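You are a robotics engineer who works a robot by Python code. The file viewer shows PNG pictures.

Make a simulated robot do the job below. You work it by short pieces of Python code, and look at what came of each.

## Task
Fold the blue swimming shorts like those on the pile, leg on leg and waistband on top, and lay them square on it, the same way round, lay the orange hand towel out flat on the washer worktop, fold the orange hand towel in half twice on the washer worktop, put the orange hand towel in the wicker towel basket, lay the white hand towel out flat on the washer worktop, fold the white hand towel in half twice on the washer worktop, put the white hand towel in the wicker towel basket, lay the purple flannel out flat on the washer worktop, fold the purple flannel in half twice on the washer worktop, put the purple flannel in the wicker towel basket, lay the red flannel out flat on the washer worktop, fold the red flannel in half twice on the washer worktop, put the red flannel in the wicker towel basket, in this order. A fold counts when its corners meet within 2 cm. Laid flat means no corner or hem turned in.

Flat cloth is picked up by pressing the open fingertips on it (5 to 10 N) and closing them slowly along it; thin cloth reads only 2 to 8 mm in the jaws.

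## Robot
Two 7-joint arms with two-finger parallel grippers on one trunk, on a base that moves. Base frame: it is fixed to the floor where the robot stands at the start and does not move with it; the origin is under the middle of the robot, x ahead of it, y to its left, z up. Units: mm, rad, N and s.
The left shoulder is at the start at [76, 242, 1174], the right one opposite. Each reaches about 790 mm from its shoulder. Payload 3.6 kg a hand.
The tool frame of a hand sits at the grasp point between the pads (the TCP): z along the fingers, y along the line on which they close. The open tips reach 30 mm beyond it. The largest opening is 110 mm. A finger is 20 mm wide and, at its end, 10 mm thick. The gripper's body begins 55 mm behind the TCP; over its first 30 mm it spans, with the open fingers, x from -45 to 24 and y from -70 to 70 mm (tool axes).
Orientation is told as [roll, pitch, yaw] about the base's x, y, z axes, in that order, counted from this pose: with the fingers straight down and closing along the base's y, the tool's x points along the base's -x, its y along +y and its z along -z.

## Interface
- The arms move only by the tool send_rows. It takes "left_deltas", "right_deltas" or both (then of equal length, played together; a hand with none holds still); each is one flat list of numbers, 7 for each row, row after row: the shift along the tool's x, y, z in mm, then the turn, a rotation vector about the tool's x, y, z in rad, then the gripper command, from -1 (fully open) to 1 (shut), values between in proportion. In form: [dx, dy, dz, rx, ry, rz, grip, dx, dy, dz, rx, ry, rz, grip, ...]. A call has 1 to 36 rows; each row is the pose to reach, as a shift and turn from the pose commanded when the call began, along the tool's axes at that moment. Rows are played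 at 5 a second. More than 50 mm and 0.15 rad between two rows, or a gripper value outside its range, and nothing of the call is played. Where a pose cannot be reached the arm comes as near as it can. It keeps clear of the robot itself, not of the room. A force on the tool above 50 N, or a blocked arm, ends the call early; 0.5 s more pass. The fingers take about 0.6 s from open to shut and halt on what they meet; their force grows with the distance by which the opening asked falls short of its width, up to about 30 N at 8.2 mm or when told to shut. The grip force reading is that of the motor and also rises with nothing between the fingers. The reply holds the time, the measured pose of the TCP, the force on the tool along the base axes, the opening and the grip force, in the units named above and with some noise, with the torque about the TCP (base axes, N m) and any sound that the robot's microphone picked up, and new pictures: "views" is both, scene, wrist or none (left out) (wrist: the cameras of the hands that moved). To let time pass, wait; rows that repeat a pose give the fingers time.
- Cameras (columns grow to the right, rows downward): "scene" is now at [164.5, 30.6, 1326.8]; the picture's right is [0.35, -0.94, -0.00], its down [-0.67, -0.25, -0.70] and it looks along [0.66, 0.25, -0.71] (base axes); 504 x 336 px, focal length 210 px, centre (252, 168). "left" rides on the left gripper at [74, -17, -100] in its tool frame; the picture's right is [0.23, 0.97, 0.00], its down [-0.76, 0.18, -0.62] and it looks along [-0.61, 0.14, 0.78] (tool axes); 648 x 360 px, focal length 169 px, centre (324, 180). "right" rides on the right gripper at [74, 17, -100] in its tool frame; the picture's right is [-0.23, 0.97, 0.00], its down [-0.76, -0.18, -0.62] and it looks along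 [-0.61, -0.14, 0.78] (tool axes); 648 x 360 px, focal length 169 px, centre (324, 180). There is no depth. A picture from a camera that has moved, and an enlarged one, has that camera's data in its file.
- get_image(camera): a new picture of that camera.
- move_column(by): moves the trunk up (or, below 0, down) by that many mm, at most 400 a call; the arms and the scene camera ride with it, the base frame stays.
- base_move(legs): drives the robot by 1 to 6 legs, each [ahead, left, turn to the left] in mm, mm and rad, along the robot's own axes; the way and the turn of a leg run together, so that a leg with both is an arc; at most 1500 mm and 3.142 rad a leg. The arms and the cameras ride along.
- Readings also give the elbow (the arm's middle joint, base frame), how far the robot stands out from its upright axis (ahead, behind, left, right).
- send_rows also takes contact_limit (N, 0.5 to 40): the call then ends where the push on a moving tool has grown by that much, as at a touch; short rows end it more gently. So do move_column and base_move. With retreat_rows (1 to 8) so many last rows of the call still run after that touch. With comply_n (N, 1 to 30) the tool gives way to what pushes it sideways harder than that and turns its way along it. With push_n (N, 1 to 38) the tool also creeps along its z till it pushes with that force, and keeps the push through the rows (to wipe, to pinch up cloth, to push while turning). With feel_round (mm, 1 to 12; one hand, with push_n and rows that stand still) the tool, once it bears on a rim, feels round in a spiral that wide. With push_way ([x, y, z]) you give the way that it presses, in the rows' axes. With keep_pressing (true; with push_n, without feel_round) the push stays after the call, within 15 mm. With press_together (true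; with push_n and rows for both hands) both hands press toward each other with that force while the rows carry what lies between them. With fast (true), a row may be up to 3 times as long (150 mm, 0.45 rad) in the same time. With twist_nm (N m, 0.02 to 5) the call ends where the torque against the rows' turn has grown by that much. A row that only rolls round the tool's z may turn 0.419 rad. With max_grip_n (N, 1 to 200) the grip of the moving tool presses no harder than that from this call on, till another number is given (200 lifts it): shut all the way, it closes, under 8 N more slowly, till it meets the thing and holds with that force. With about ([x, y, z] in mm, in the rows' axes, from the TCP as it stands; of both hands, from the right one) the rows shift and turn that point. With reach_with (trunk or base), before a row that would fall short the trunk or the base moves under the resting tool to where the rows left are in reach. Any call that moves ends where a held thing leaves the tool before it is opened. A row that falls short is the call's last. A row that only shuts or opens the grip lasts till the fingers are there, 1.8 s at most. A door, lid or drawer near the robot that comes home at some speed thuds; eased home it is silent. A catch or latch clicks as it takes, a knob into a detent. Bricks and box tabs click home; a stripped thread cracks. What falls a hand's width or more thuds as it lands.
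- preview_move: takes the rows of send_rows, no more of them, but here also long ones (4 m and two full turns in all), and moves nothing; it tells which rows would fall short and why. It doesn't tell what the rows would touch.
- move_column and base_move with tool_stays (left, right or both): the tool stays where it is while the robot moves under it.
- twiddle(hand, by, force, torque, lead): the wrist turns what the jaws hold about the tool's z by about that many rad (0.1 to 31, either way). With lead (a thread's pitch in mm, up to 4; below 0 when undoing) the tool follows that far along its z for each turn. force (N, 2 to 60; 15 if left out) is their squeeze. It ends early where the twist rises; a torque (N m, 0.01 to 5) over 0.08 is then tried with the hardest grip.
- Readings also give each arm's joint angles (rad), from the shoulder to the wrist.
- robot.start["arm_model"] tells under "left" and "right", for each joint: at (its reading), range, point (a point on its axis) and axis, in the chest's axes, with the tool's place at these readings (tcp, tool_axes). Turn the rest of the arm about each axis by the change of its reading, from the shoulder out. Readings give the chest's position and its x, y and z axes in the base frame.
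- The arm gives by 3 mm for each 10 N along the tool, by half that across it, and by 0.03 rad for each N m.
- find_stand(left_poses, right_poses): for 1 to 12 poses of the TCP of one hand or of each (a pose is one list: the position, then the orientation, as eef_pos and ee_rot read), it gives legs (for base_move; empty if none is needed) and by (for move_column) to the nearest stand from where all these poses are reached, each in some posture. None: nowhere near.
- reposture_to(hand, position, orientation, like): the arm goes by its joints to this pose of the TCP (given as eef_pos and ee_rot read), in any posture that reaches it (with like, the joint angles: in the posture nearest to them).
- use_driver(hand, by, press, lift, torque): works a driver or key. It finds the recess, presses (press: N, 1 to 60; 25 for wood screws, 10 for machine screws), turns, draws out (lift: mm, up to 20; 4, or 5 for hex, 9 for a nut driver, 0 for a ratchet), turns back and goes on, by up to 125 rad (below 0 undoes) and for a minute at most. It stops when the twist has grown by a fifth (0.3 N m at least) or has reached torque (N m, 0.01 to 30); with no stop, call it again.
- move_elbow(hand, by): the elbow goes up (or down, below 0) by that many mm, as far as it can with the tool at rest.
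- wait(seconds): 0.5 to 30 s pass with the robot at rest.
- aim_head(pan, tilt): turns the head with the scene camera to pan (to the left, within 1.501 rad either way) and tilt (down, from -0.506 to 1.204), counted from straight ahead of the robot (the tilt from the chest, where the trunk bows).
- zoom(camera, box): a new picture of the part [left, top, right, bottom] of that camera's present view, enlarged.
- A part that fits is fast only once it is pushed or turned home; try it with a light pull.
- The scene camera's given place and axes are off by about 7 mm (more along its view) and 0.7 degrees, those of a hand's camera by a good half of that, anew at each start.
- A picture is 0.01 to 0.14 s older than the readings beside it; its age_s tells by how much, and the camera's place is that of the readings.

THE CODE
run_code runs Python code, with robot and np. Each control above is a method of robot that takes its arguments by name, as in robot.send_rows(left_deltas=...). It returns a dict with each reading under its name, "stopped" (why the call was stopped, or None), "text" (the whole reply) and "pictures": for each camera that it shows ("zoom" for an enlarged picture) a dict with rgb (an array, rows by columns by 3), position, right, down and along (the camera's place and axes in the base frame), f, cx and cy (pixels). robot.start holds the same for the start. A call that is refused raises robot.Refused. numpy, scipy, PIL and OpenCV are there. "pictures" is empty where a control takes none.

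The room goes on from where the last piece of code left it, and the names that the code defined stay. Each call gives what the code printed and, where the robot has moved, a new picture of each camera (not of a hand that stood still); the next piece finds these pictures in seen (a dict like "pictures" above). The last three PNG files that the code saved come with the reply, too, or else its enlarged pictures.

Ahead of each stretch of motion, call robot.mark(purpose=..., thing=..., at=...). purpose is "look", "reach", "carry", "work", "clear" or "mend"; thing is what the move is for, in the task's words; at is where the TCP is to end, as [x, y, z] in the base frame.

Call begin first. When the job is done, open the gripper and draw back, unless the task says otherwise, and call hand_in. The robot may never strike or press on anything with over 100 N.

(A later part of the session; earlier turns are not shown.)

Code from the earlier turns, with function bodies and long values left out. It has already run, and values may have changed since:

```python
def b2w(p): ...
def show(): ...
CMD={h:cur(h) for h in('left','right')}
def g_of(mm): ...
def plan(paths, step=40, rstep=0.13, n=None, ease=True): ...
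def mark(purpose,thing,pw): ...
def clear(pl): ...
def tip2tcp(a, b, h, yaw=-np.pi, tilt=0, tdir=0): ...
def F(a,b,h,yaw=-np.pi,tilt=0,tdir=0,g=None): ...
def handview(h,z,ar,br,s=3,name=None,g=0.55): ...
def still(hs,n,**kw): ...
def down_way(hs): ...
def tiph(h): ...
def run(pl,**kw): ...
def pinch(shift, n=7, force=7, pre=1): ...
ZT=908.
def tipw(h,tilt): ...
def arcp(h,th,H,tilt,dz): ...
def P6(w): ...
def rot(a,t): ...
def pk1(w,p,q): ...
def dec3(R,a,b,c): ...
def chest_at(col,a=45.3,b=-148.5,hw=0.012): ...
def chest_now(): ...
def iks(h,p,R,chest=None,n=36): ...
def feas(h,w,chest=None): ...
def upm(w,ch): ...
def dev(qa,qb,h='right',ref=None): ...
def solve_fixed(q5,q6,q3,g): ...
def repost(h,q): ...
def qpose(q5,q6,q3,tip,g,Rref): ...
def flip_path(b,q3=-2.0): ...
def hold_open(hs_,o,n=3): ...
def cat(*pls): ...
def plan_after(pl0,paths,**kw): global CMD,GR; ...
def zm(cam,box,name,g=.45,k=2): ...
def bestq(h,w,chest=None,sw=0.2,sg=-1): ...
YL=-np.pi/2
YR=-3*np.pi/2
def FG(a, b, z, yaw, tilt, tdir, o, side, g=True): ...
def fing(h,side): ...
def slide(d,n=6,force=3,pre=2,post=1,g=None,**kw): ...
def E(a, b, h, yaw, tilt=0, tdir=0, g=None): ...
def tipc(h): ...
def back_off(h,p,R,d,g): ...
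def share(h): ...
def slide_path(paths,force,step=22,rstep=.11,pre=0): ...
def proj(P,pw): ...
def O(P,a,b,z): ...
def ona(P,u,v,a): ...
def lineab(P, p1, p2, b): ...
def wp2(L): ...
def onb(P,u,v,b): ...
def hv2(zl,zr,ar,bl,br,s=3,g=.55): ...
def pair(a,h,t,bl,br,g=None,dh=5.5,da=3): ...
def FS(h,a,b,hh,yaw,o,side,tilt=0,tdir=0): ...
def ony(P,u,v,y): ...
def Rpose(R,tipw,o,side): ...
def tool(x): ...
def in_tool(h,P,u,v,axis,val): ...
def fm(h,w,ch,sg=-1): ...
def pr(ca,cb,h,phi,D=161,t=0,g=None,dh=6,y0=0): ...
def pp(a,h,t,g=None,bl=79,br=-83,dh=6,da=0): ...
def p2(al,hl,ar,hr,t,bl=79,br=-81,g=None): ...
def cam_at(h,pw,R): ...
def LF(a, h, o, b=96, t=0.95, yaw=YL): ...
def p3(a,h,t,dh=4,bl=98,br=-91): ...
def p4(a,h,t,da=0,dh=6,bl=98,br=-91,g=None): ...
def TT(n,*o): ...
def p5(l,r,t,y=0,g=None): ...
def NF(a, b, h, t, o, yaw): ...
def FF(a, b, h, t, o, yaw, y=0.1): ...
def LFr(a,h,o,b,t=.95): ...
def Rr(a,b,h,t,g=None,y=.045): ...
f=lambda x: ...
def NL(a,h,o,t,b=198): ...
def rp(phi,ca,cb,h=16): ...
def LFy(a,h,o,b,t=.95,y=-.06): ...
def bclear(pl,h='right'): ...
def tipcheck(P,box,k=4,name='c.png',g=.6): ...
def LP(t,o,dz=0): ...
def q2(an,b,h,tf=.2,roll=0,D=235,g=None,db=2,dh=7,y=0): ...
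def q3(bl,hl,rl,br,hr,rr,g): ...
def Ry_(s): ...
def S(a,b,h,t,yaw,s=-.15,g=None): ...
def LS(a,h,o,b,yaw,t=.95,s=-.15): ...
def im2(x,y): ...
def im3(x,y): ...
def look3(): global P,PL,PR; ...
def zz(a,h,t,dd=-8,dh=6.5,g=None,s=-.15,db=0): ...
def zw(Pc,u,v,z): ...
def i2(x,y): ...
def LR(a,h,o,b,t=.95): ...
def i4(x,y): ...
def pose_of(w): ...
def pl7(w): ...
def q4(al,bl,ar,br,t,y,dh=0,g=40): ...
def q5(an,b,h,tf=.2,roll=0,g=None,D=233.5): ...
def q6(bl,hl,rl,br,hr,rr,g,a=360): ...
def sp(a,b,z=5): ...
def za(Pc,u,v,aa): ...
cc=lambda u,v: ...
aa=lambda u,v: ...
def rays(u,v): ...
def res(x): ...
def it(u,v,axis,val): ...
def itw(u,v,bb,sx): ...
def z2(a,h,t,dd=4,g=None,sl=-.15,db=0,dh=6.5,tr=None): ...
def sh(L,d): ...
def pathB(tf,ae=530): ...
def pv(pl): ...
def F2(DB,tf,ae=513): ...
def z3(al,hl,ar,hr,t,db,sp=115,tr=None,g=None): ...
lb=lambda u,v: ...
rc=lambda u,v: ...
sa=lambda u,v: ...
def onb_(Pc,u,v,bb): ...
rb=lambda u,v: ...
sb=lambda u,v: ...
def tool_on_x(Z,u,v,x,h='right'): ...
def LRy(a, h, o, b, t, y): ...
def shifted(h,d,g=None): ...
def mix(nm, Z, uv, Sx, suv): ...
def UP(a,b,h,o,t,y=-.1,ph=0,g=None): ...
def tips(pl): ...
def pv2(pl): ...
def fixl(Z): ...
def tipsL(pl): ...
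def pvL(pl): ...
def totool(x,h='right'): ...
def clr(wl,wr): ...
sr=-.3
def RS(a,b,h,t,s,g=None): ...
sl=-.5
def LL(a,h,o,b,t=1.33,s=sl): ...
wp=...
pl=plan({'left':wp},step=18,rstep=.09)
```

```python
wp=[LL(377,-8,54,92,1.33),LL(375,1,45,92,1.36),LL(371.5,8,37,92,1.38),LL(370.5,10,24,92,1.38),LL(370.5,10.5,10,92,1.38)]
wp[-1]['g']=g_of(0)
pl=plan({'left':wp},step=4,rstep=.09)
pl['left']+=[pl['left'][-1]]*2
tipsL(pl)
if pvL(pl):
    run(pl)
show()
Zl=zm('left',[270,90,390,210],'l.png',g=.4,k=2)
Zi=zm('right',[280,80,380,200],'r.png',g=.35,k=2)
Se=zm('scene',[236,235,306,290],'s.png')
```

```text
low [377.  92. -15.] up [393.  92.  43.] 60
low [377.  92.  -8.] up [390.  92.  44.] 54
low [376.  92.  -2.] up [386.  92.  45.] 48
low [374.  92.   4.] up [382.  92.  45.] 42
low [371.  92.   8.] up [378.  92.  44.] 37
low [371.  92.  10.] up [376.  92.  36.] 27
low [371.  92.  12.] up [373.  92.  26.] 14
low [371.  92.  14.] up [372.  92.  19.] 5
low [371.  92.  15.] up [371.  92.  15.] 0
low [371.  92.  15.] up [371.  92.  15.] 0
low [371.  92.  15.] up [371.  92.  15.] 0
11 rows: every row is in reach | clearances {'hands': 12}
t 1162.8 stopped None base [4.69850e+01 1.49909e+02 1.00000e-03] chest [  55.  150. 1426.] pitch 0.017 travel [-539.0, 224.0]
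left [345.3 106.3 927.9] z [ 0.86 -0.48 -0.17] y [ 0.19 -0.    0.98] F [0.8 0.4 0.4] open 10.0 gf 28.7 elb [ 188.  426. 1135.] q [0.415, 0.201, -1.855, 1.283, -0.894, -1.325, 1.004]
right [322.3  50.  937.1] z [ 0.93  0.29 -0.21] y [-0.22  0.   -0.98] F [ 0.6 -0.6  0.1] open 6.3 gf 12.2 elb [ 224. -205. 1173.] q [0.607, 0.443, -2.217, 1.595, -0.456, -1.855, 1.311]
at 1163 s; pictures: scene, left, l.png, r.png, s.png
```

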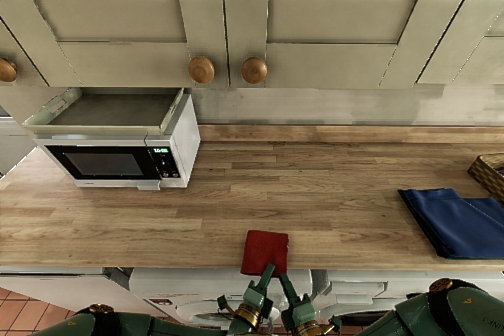

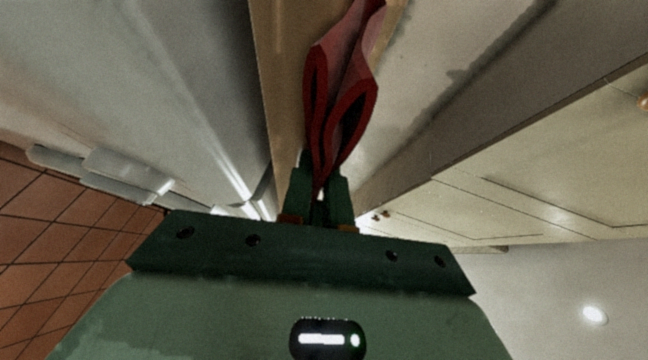

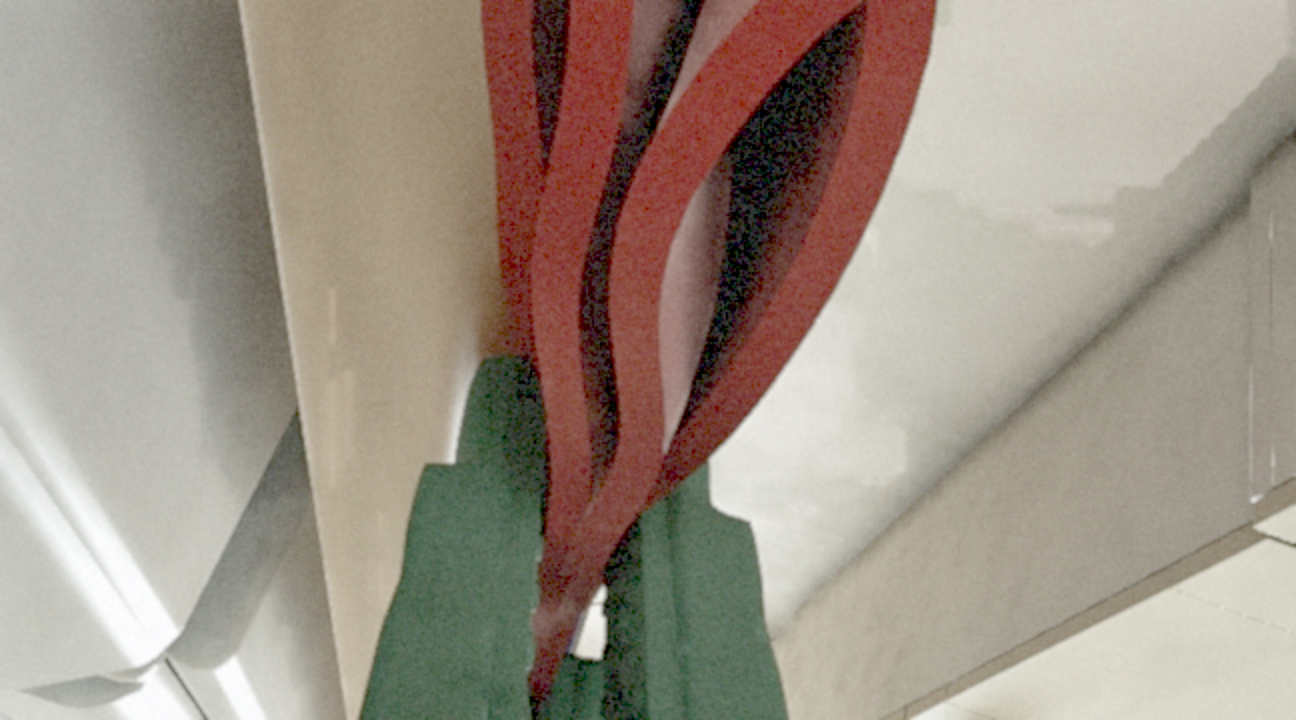

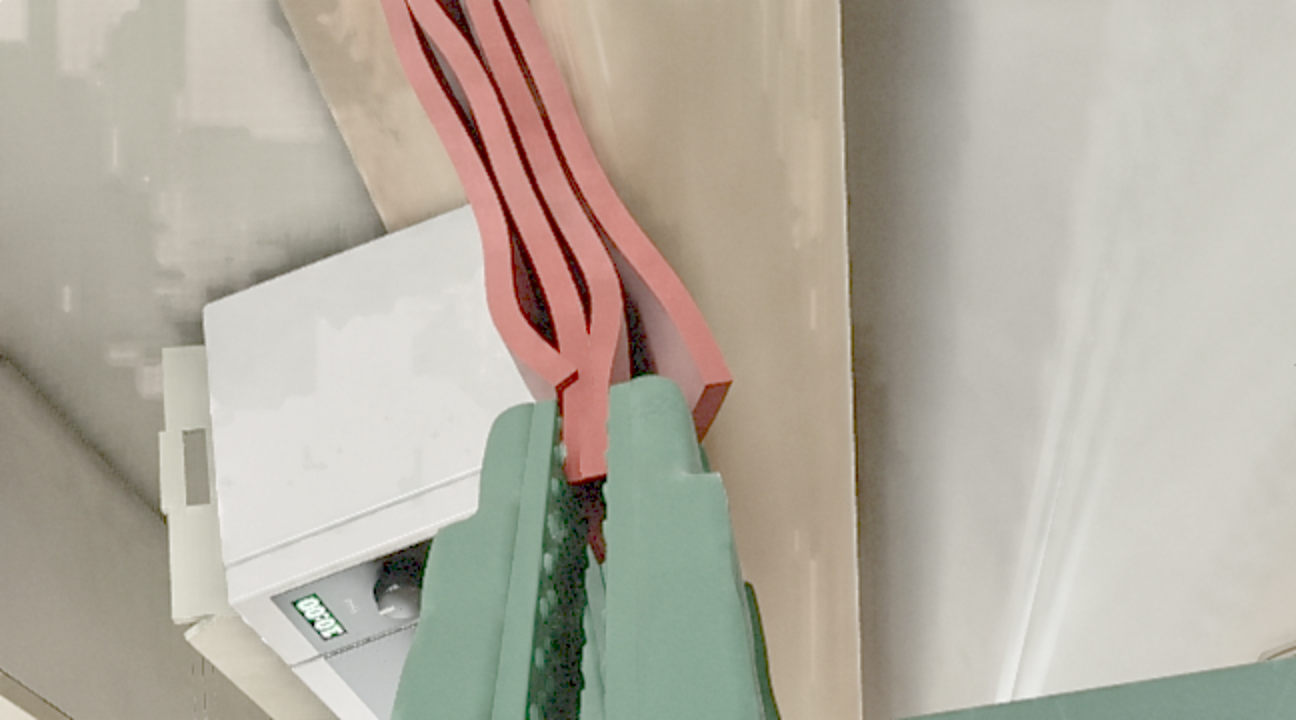

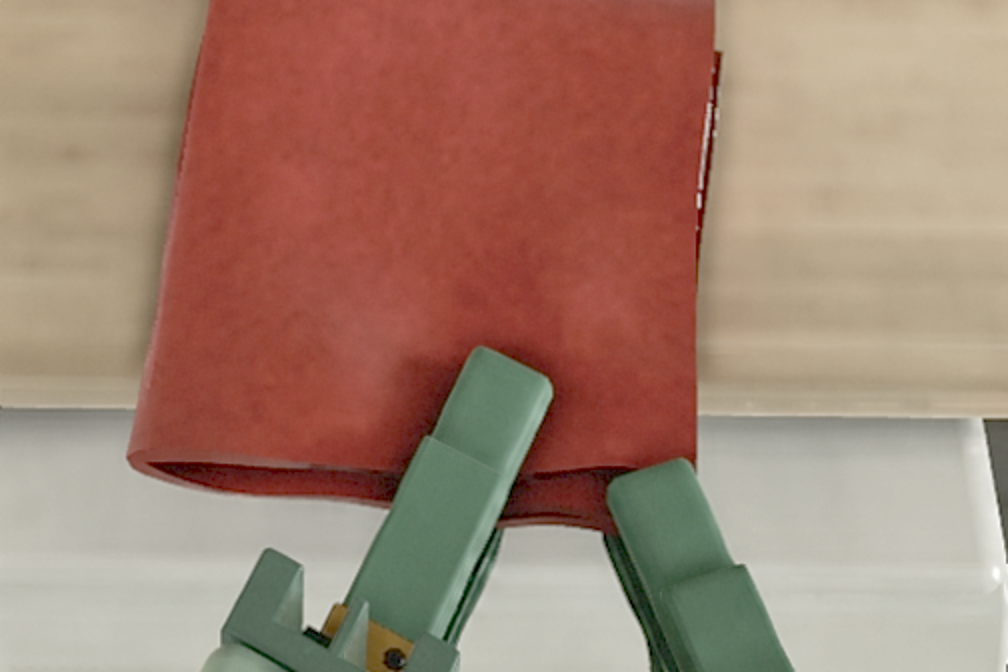

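```python
print(onb_(Zi,718,384,48),onb_(Zi,586,480,48),onb_(Zi,566,380,48))
print(fing('right',1)-[0,0,ZT])
wp=[LS(349,19,22,59,YR,1.35,sr),LS(336,20,28,54,YR,1.33,sr),LS(322,28,28,40,YR,1.22,-.4),LS(330,42,28,14,YR,1.1,-.55)]
pl=plan({'right':wp},step=10,rstep=.08)
tips(pl)
if pv2(pl):
    mark('clear','red flannel',wp[-1]['p']);run(pl)
Zi=zm('right',[280,80,420,220],'r.png',g=.35,k=2)
Se=zm('scene',[236,235,306,290],'s.png')
```

```text
[345.8  48.    6.6] [338.1  48.   27.9] [357.4  48.   25.4]
[349.6  58.8  19.7]
low [349.  59.  20.] up [354.  59.  39.] 20
low [341.  57.  20.] up [347.  57.  45.] 26
low [333.  52.  21.] up [340.  52.  48.] 28
low [327.  46.  24.] up [335.  46.  51.] 28
low [322.  40.  28.] up [332.  40.  54.] 28
low [320.  34.  31.] up [331.  34.  57.] 28
low [321.  28.  35.] up [332.  28.  61.] 28
low [324.  21.  38.] up [336.  21.  64.] 28
low [328.  16.  41.] up [340.  16.  66.] 28
low [330.  14.  42.] up [343.  14.  67.] 28
10 rows: every row is in reach | clearances {'hands': 13}
at 1165 s; pictures: scene, right, r.png, s.png
```

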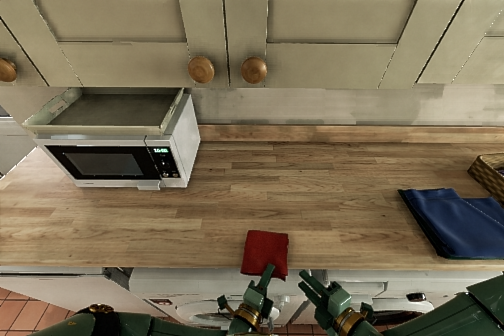

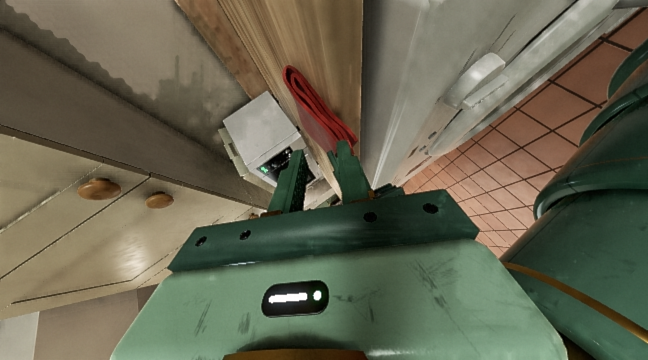

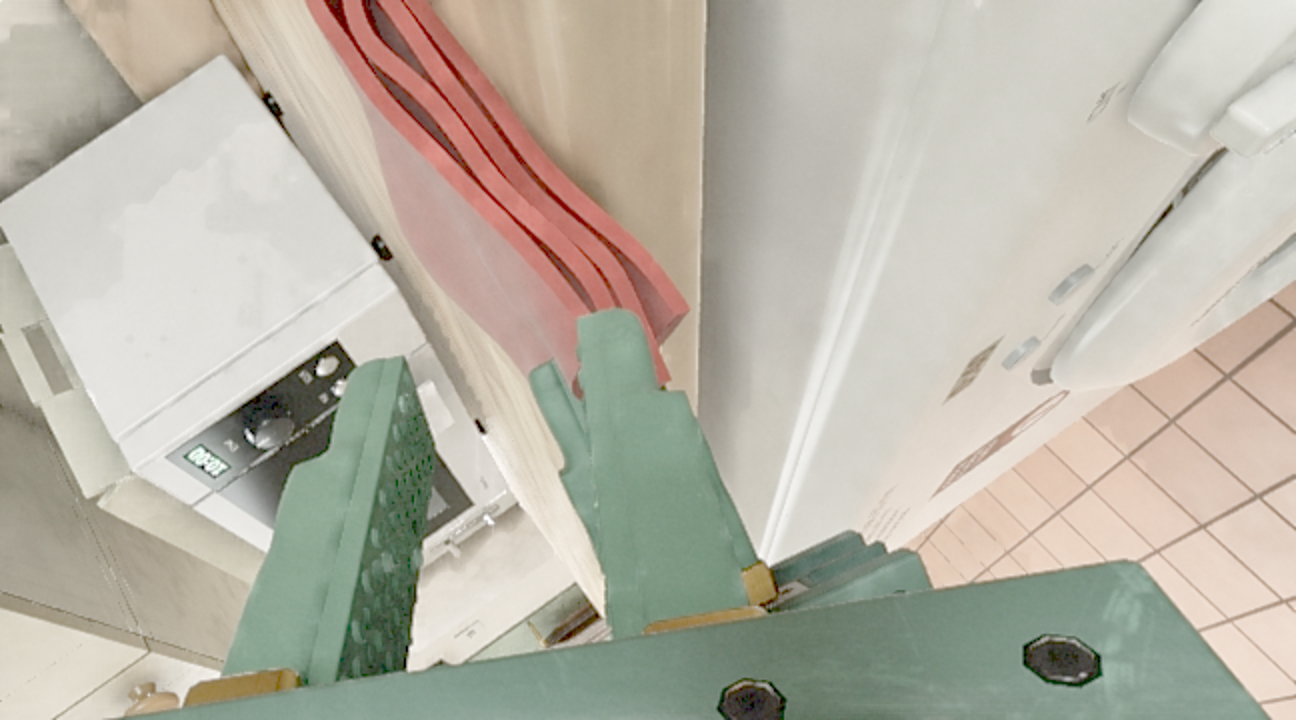

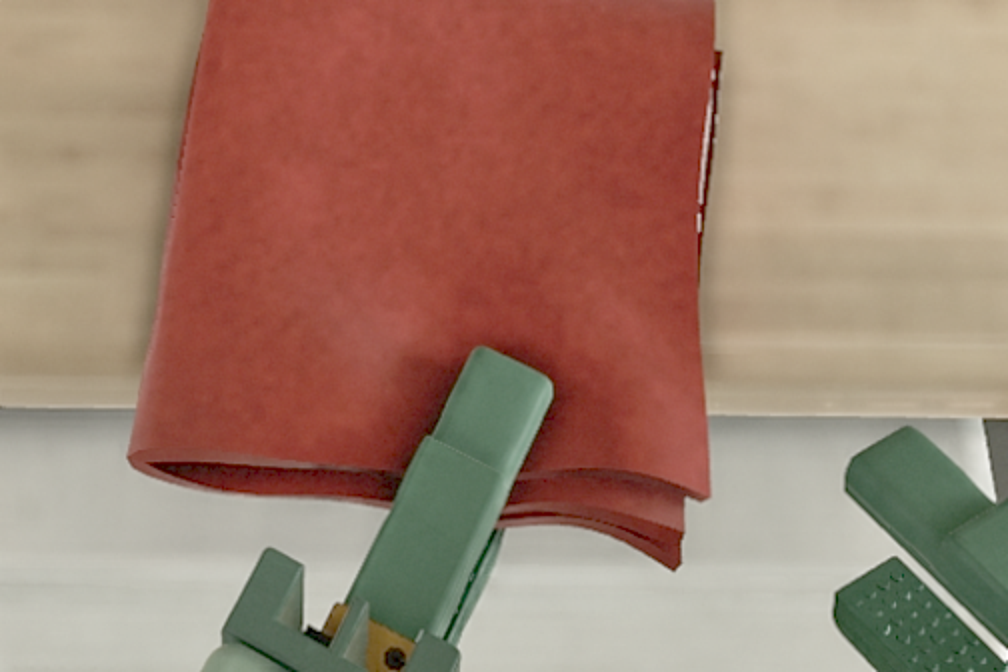

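```python
def LT(a,b,h,t,g=None,s=sl): return S(a,b,h,t,YL,s,g)
wp=[LT(378,93,45,1.25),LT(408,96,95,1.02),LT(458,100,138,.82),LT(518,104,160,.66),LT(552,106,152,.62)]
pl=plan({'left':wp},step=20,rstep=.08)
if pvL(pl):
    mark('work','red flannel',wp[-1]['p']);run(pl)
show()
Zi=zm('right',[200,40,380,200],'r.png',g=.4,k=2)
Se=zm('scene',[200,150,320,260],'s.png')
Zl=zm('left',[230,20,450,220],'l.png',g=.45,k=2)
```

```text
16 rows: every row is in reach | clearances {'hands': 79}
t 1168.7 stopped None base [4.69850e+01 1.49909e+02 1.00000e-03] chest [  56.  150. 1425.] pitch 0.018 travel [-539.0, 224.0]
left [ 536.4  120.1 1081.1] z [ 0.51 -0.47 -0.72] y [0.81 0.   0.58] F [ 0.2 -0.3 -0.2] open 10.0 gf 28.9 elb [ 339.  475. 1281.] q [1.091, 0.361, -1.6, 1.618, 0.784, -0.916, 0.087]
right [313.6  -2.3 972.3] z [ 0.76  0.52 -0.38] y [-0.45  0.01 -0.89] F [ 0.7 -0.1  0.3] open 28.3 gf 0.1 elb [ 232. -298. 1248.] q [0.822, 0.789, -2.316, 1.923, -0.775, -1.342, 1.234]
at 1169 s; pictures: scene, left, r.png, s.png, l.png
```

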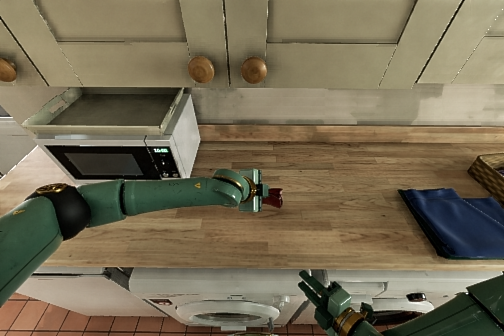

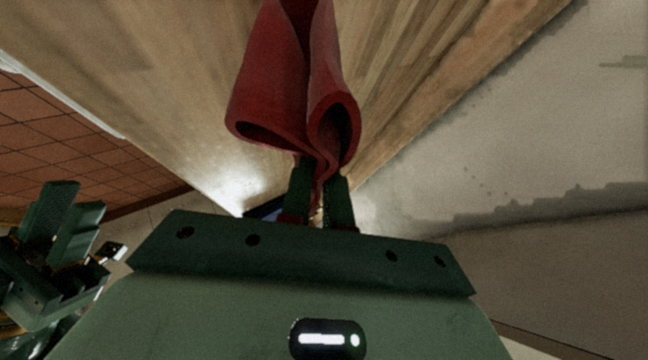

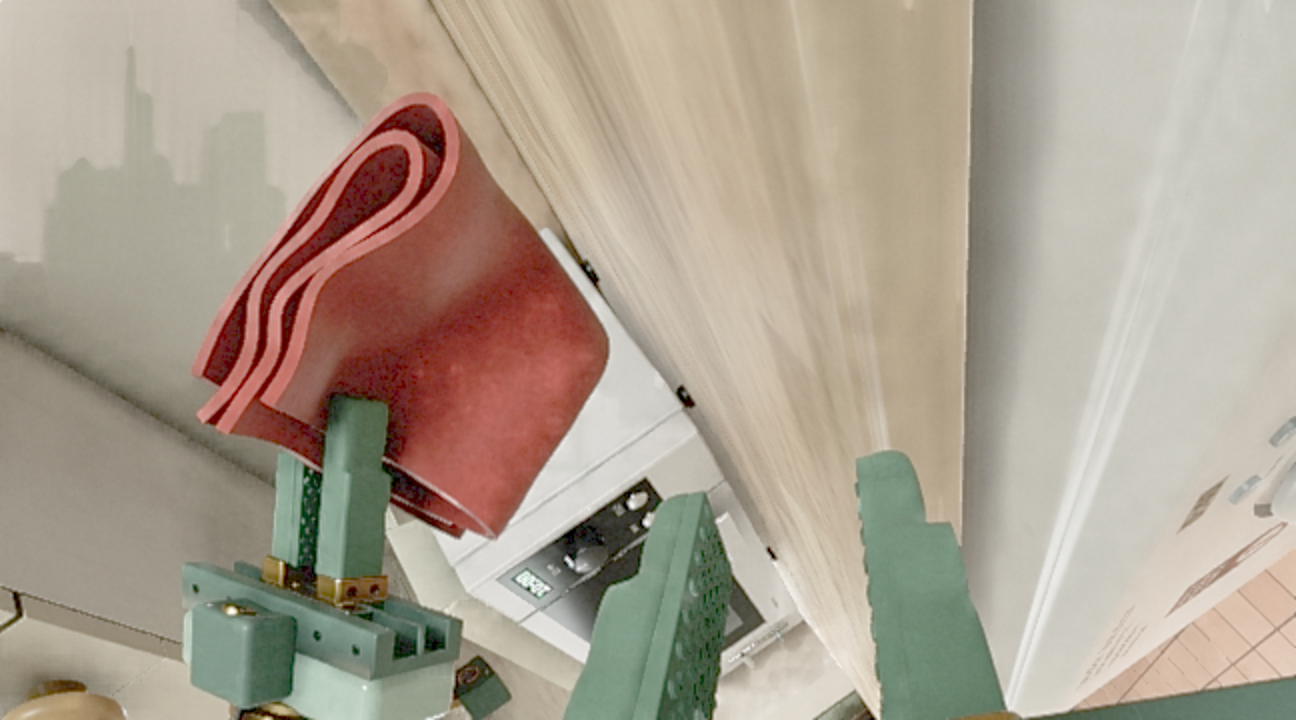

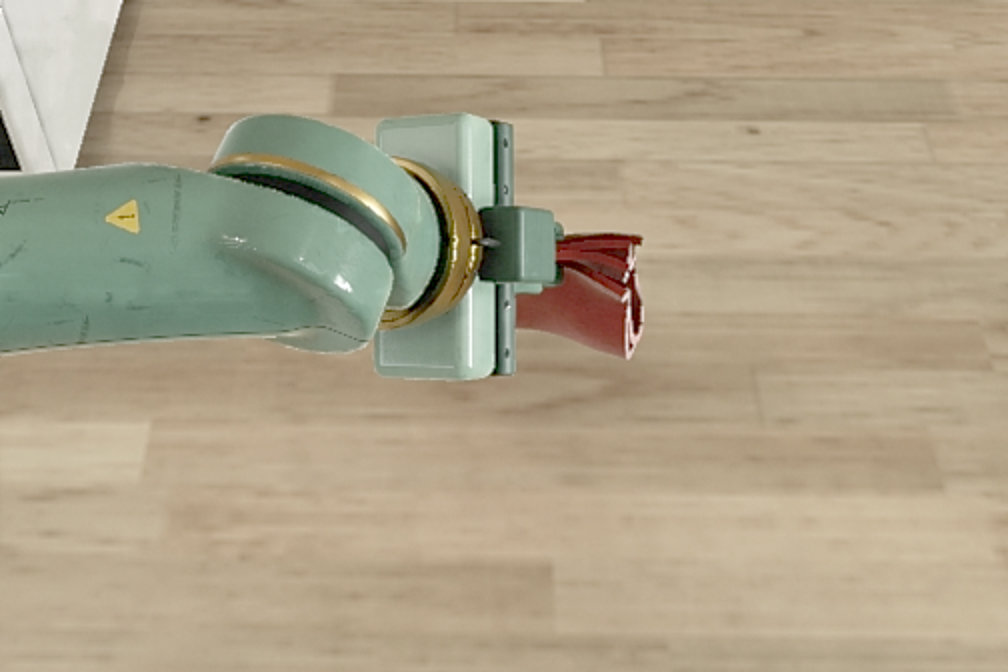

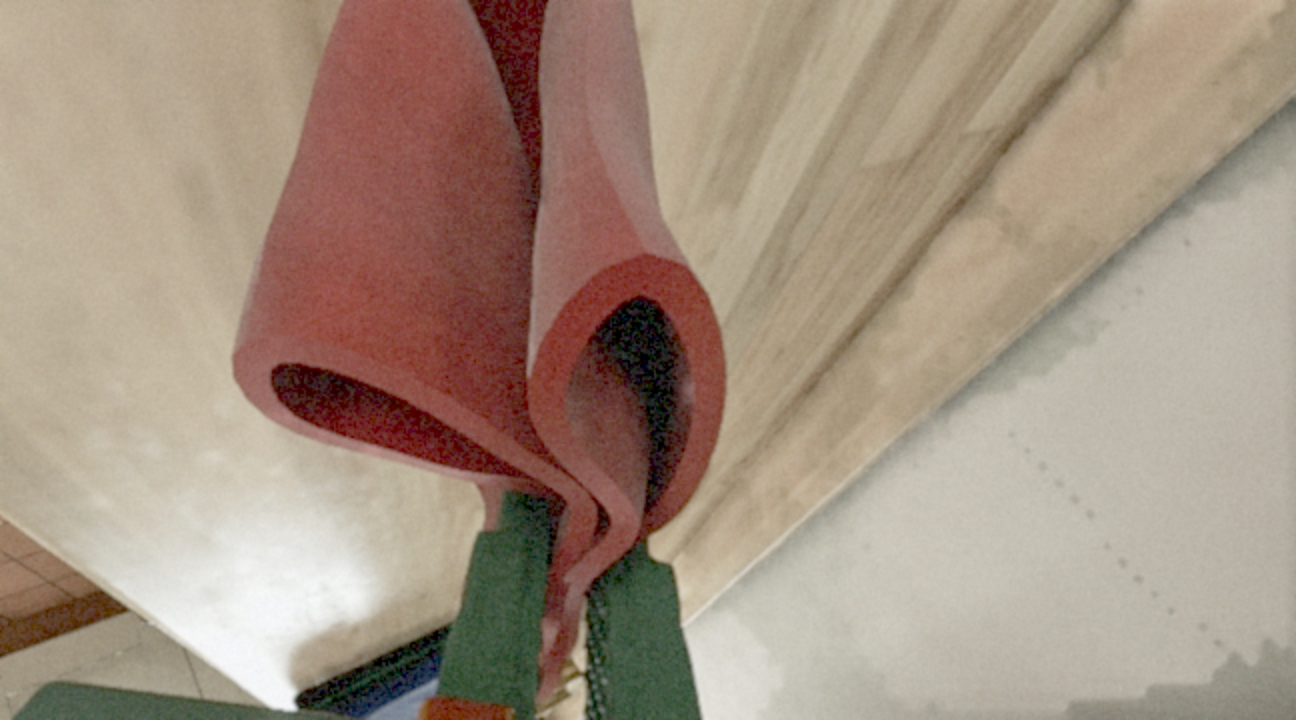

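```python
Rz2=zm('right',[215,125,280,165],'r.png',g=.4,k=2)
for n,uv in dict(OU=(200,375),IU=(205,417),T=(224,430),B=(270,403),fold=(430,95),infold=(410,135),foldL=(605,350)).items(): print(n,onb_(Zi,*uv,60 if n!='foldL' else 190))
TT('foldR',(Zi,440,100),(Se,630,345))
TT('OU',(Zi,200,375),(Se,641,239))
```

```text
OU [548.7  60.  183.3]
IU [529.1  60.  187. ]
T [518.3  60.  182.6]
B [516.5  60.  164.5]
fold [608.7  60.   59.1]
infold [594.9  60.   74.3]
foldL [586.9 190.   57.8]
foldR [568.5  47.8  56. ] [5.5 5.5]
OU [543.6  59.3 180.5] [2.4 2.4]
at 1169 s; pictures: r.png
```

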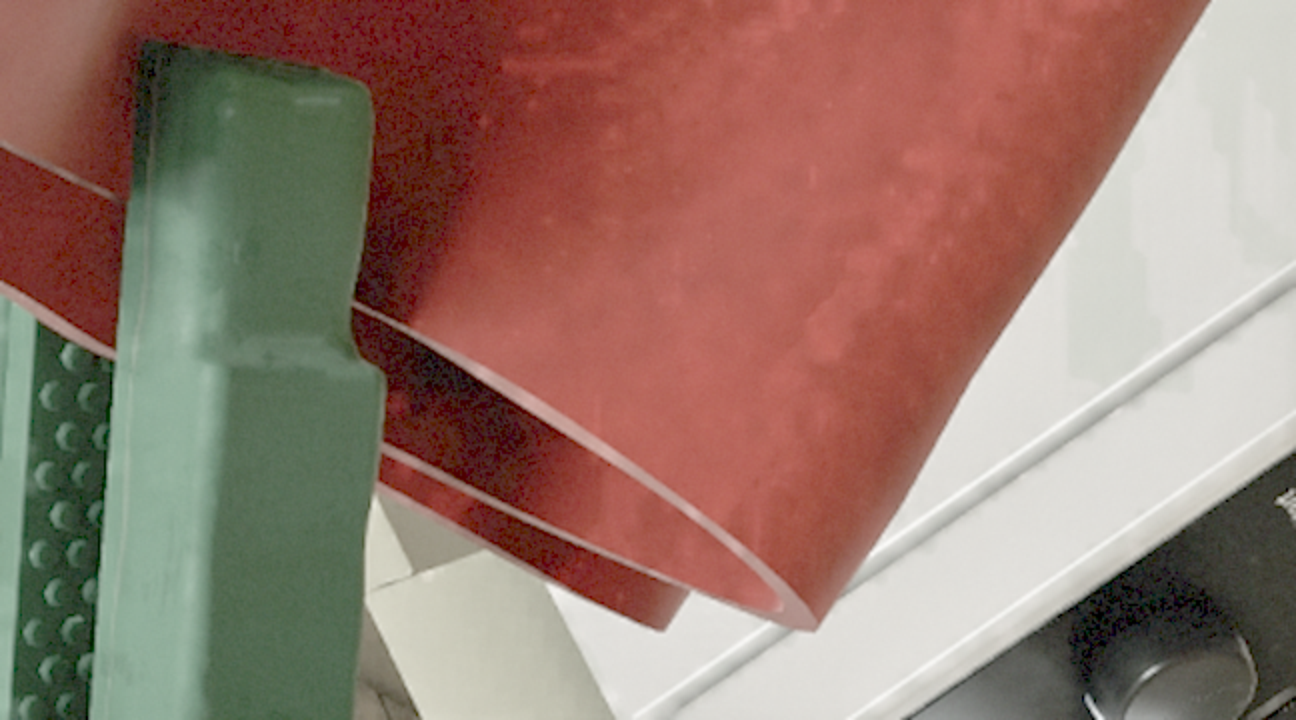

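```python
wp=[LT(547,106,120,.68),LT(523,106,99,.82),LT(491,106,75,1.0),LT(461,106,51,1.18),LT(444,106,33,1.33),LT(436,106,22,1.4)]
pl=plan({'left':wp},step=15,rstep=.07)
if pvL(pl):
    mark('work','red flannel',wp[-1]['p']);run(pl)
show()
Zi=zm('right',[260,40,380,160],'r.png',g=.4,k=2)
Se=zm('scene',[226,200,306,265],'s.png')
Zl=zm('left',[230,0,450,200],'l.png',g=.45,k=2)
```

```text
16 rows: every row is in reach | clearances {('left', 'top'): -46}
t 1172.4 stopped None base [4.69850e+01 1.49909e+02 1.00000e-03] chest [  56.  149. 1425.] pitch 0.018 travel [-539.0, 224.0]
left [409.4 120.2 933.9] z [ 0.87 -0.48 -0.15] y [ 0.17 -0.    0.99] F [ 0.6 -0.3  0.2] open 9.9 gf 28.5 elb [ 184.  436. 1135.] q [0.38, 0.234, -1.59, 1.227, -1.143, -1.035, 0.941]
right [313.5  -2.3 972.3] z [ 0.76  0.52 -0.38] y [-0.45  0.01 -0.89] F [ 0.9 -0.1  0.3] open 28.3 gf 0.1 elb [ 232. -298. 1248.] q [0.822, 0.791, -2.316, 1.925, -0.773, -1.342, 1.234]
at 1173 s; pictures: scene, left, r.png, s.png, l.png
```

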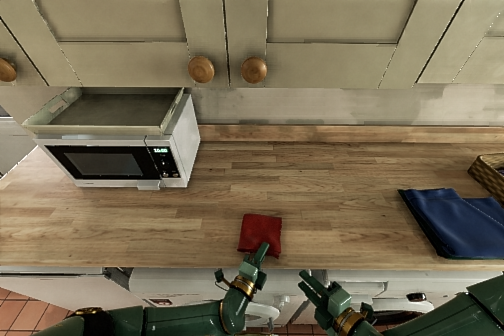

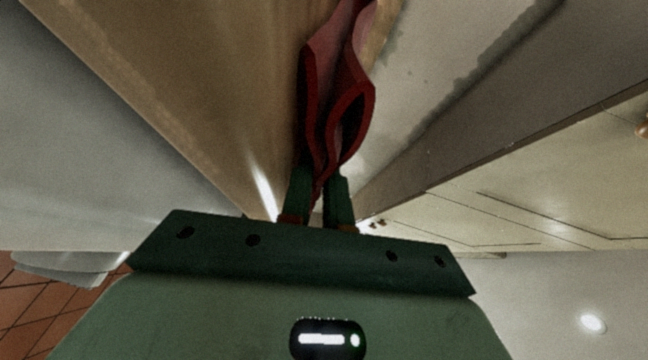

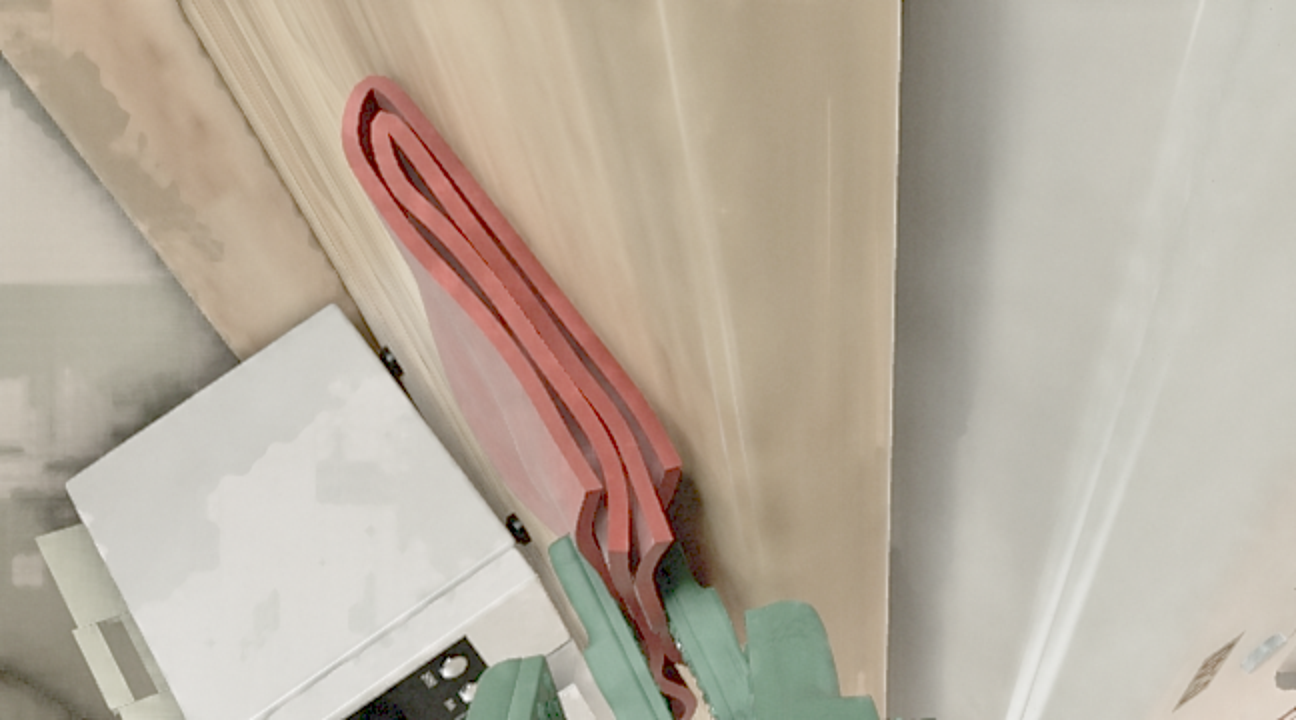

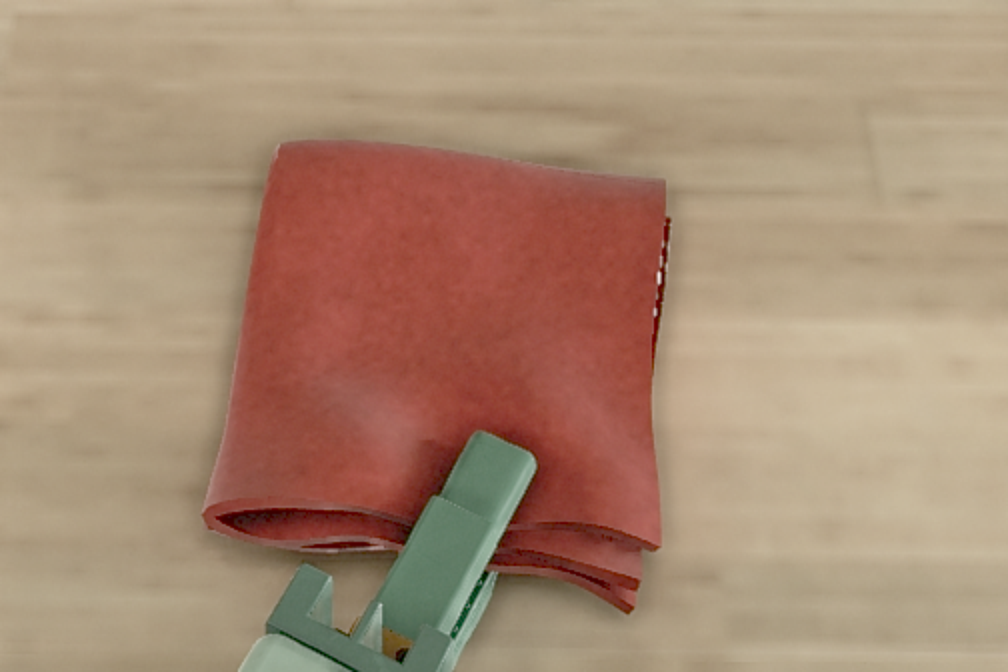

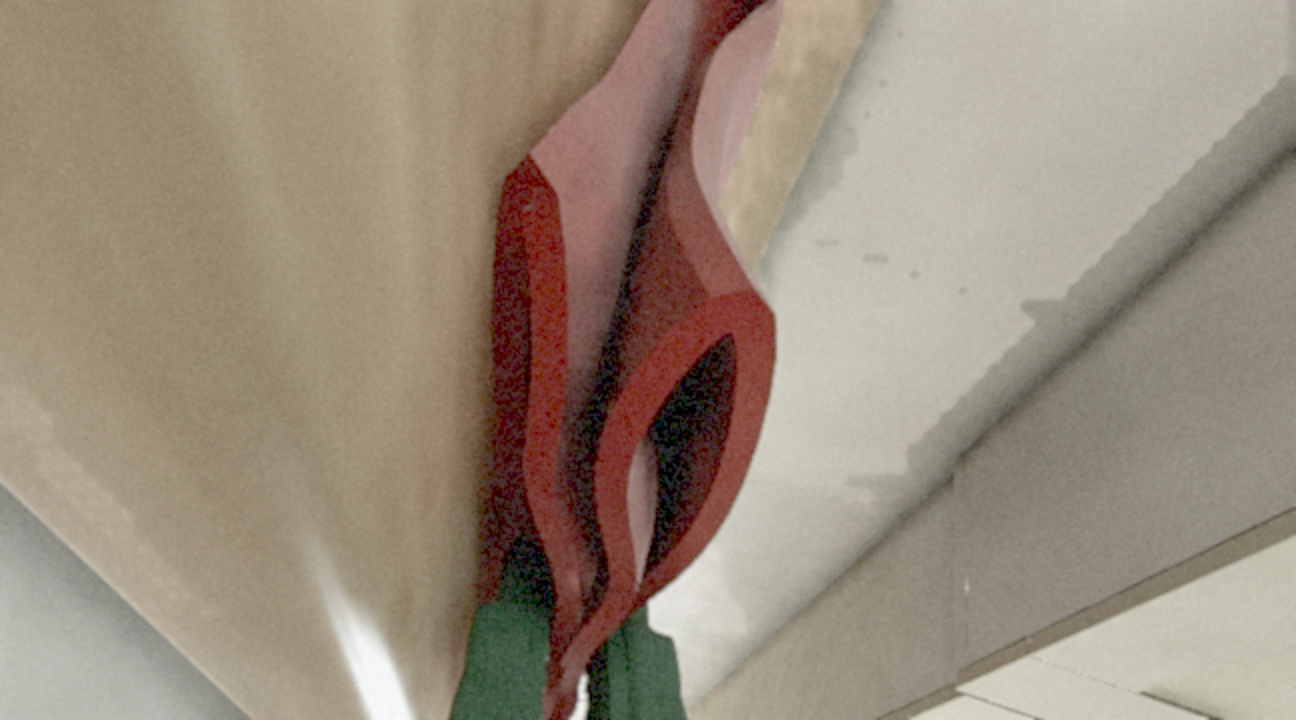

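```python
print(fing('left',-1)-[0,0,ZT],fing('left',1)-[0,0,ZT])
wp=[LL(435,17.5,14,106,1.4),LL(434.5,17,28,106.3,1.4),LL(424,16.5,32,112,1.4),LL(402,18,32,124,1.38),LL(378,28,32,140,1.28),LL(352,50,36,165,1.1)]
pl=plan({'left':wp},step=8,rstep=.06)
tipsL(pl)
if pvL(pl):
    mark('clear','red flannel',wp[-1]['p']);run(pl)
Se=zm('scene',[226,200,306,265],'s.png')
Zi=zm('right',[290,90,370,150],'r.png',g=.4,k=2)
Zl=zm('left',[270,40,420,190],'l.png',g=.45,k=2)
```

```text
[434.5 105.9  16.5] [436.2 105.8  26.3]
low [435. 106.  18.] up [438. 106.  36.] 19
low [433. 107.  17.] up [438. 107.  46.] 29
low [425. 111.  17.] up [430. 111.  48.] 32
low [418. 115.  17.] up [424. 115.  48.] 32
low [411. 119.  17.] up [417. 119.  49.] 32
low [405. 122.  18.] up [411. 122.  49.] 32
low [398. 126.  18.] up [405. 126.  50.] 32
low [392. 130.  20.] up [399. 130.  52.] 32
low [386. 134.  23.] up [394. 134.  54.] 32
low [380. 138.  27.] up [389. 138.  57.] 32
low [375. 142.  30.] up [385. 142.  61.] 32
low [370. 147.  33.] up [381. 147.  64.] 33
low [365. 151.  36.] up [377. 151.  68.] 34
low [360. 156.  41.] up [374. 156.  72.] 35
low [356. 160.  45.] up [371. 160.  77.] 35
low [353. 163.  48.] up [369. 163.  80.] 36
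low [352. 165.  50.] up [368. 165.  82.] 36
17 rows: every row is in reach | clearances {('left', 'top'): -41}
at 1177 s; pictures: scene, left, s.png, r.png, l.png
```

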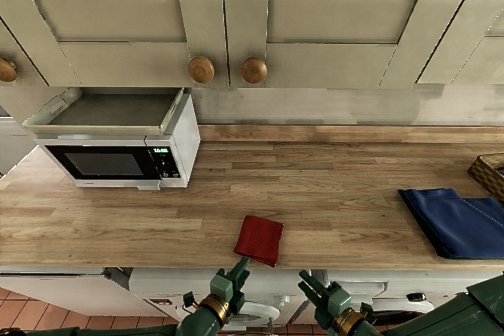

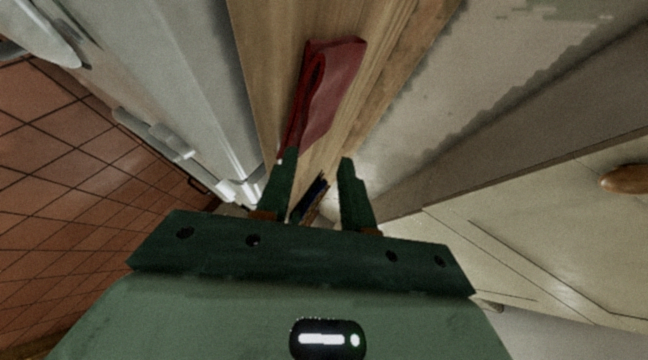

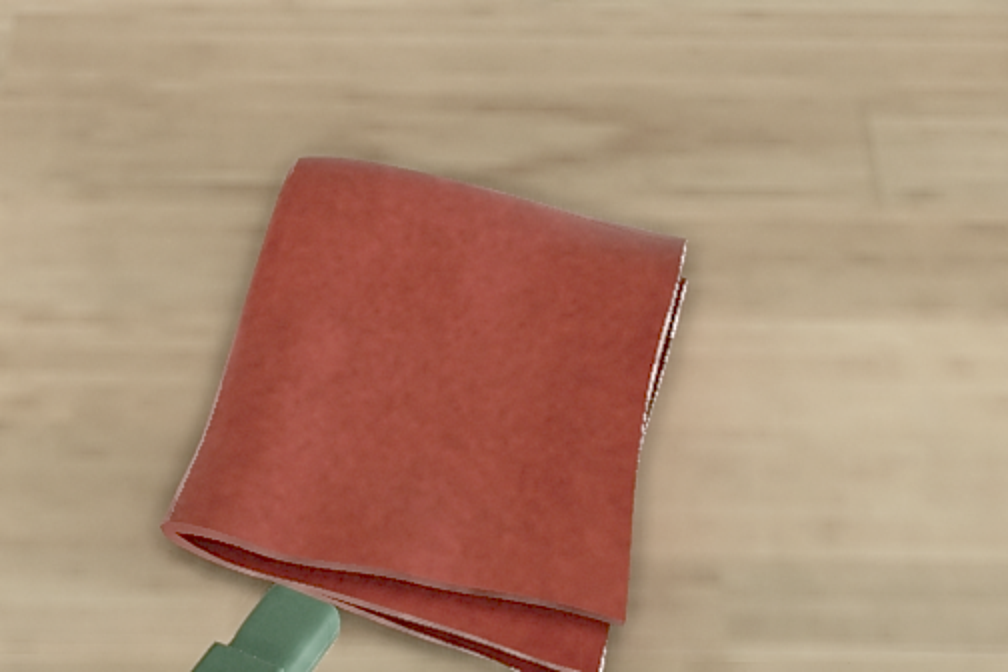

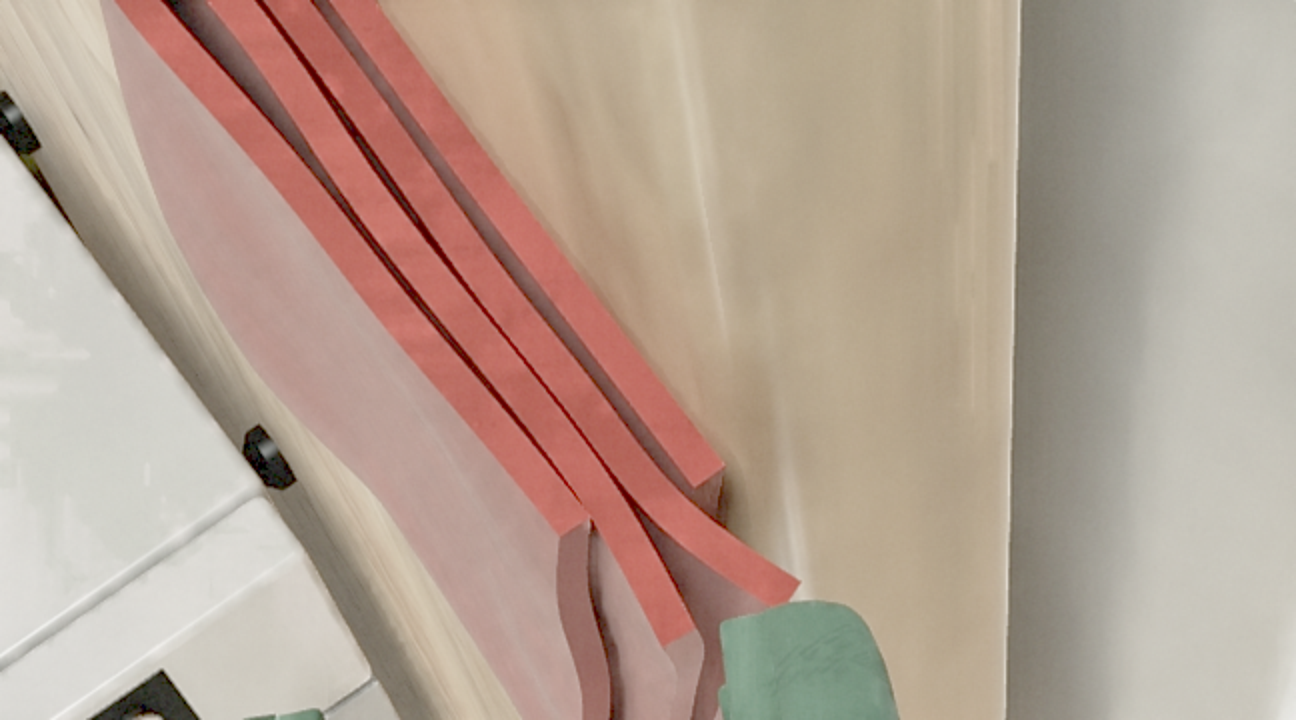

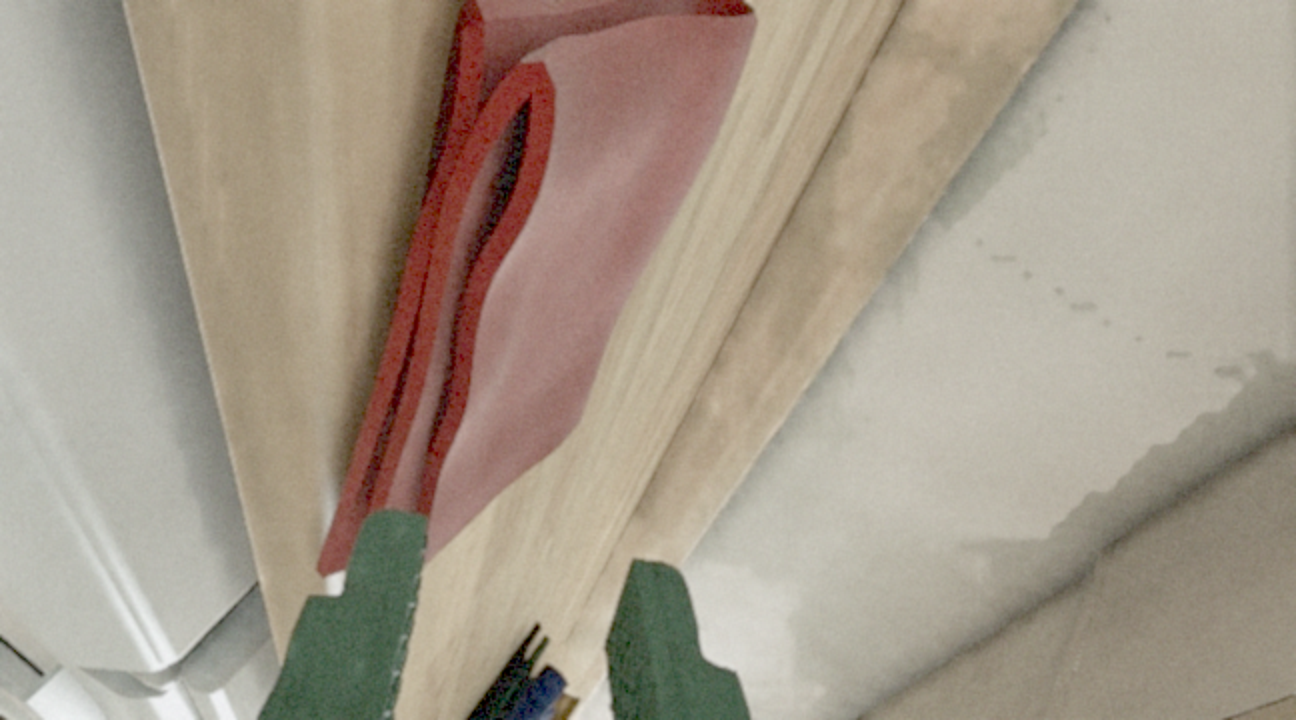

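```python
Sz=zm('scene',[264,252,286,272],'s.png',g=.45,k=2)
R1=zm('right',[312,122,362,150],'r.png',g=.4,k=2)
```

```text
at 1177 s; pictures: s.png, r.png
```

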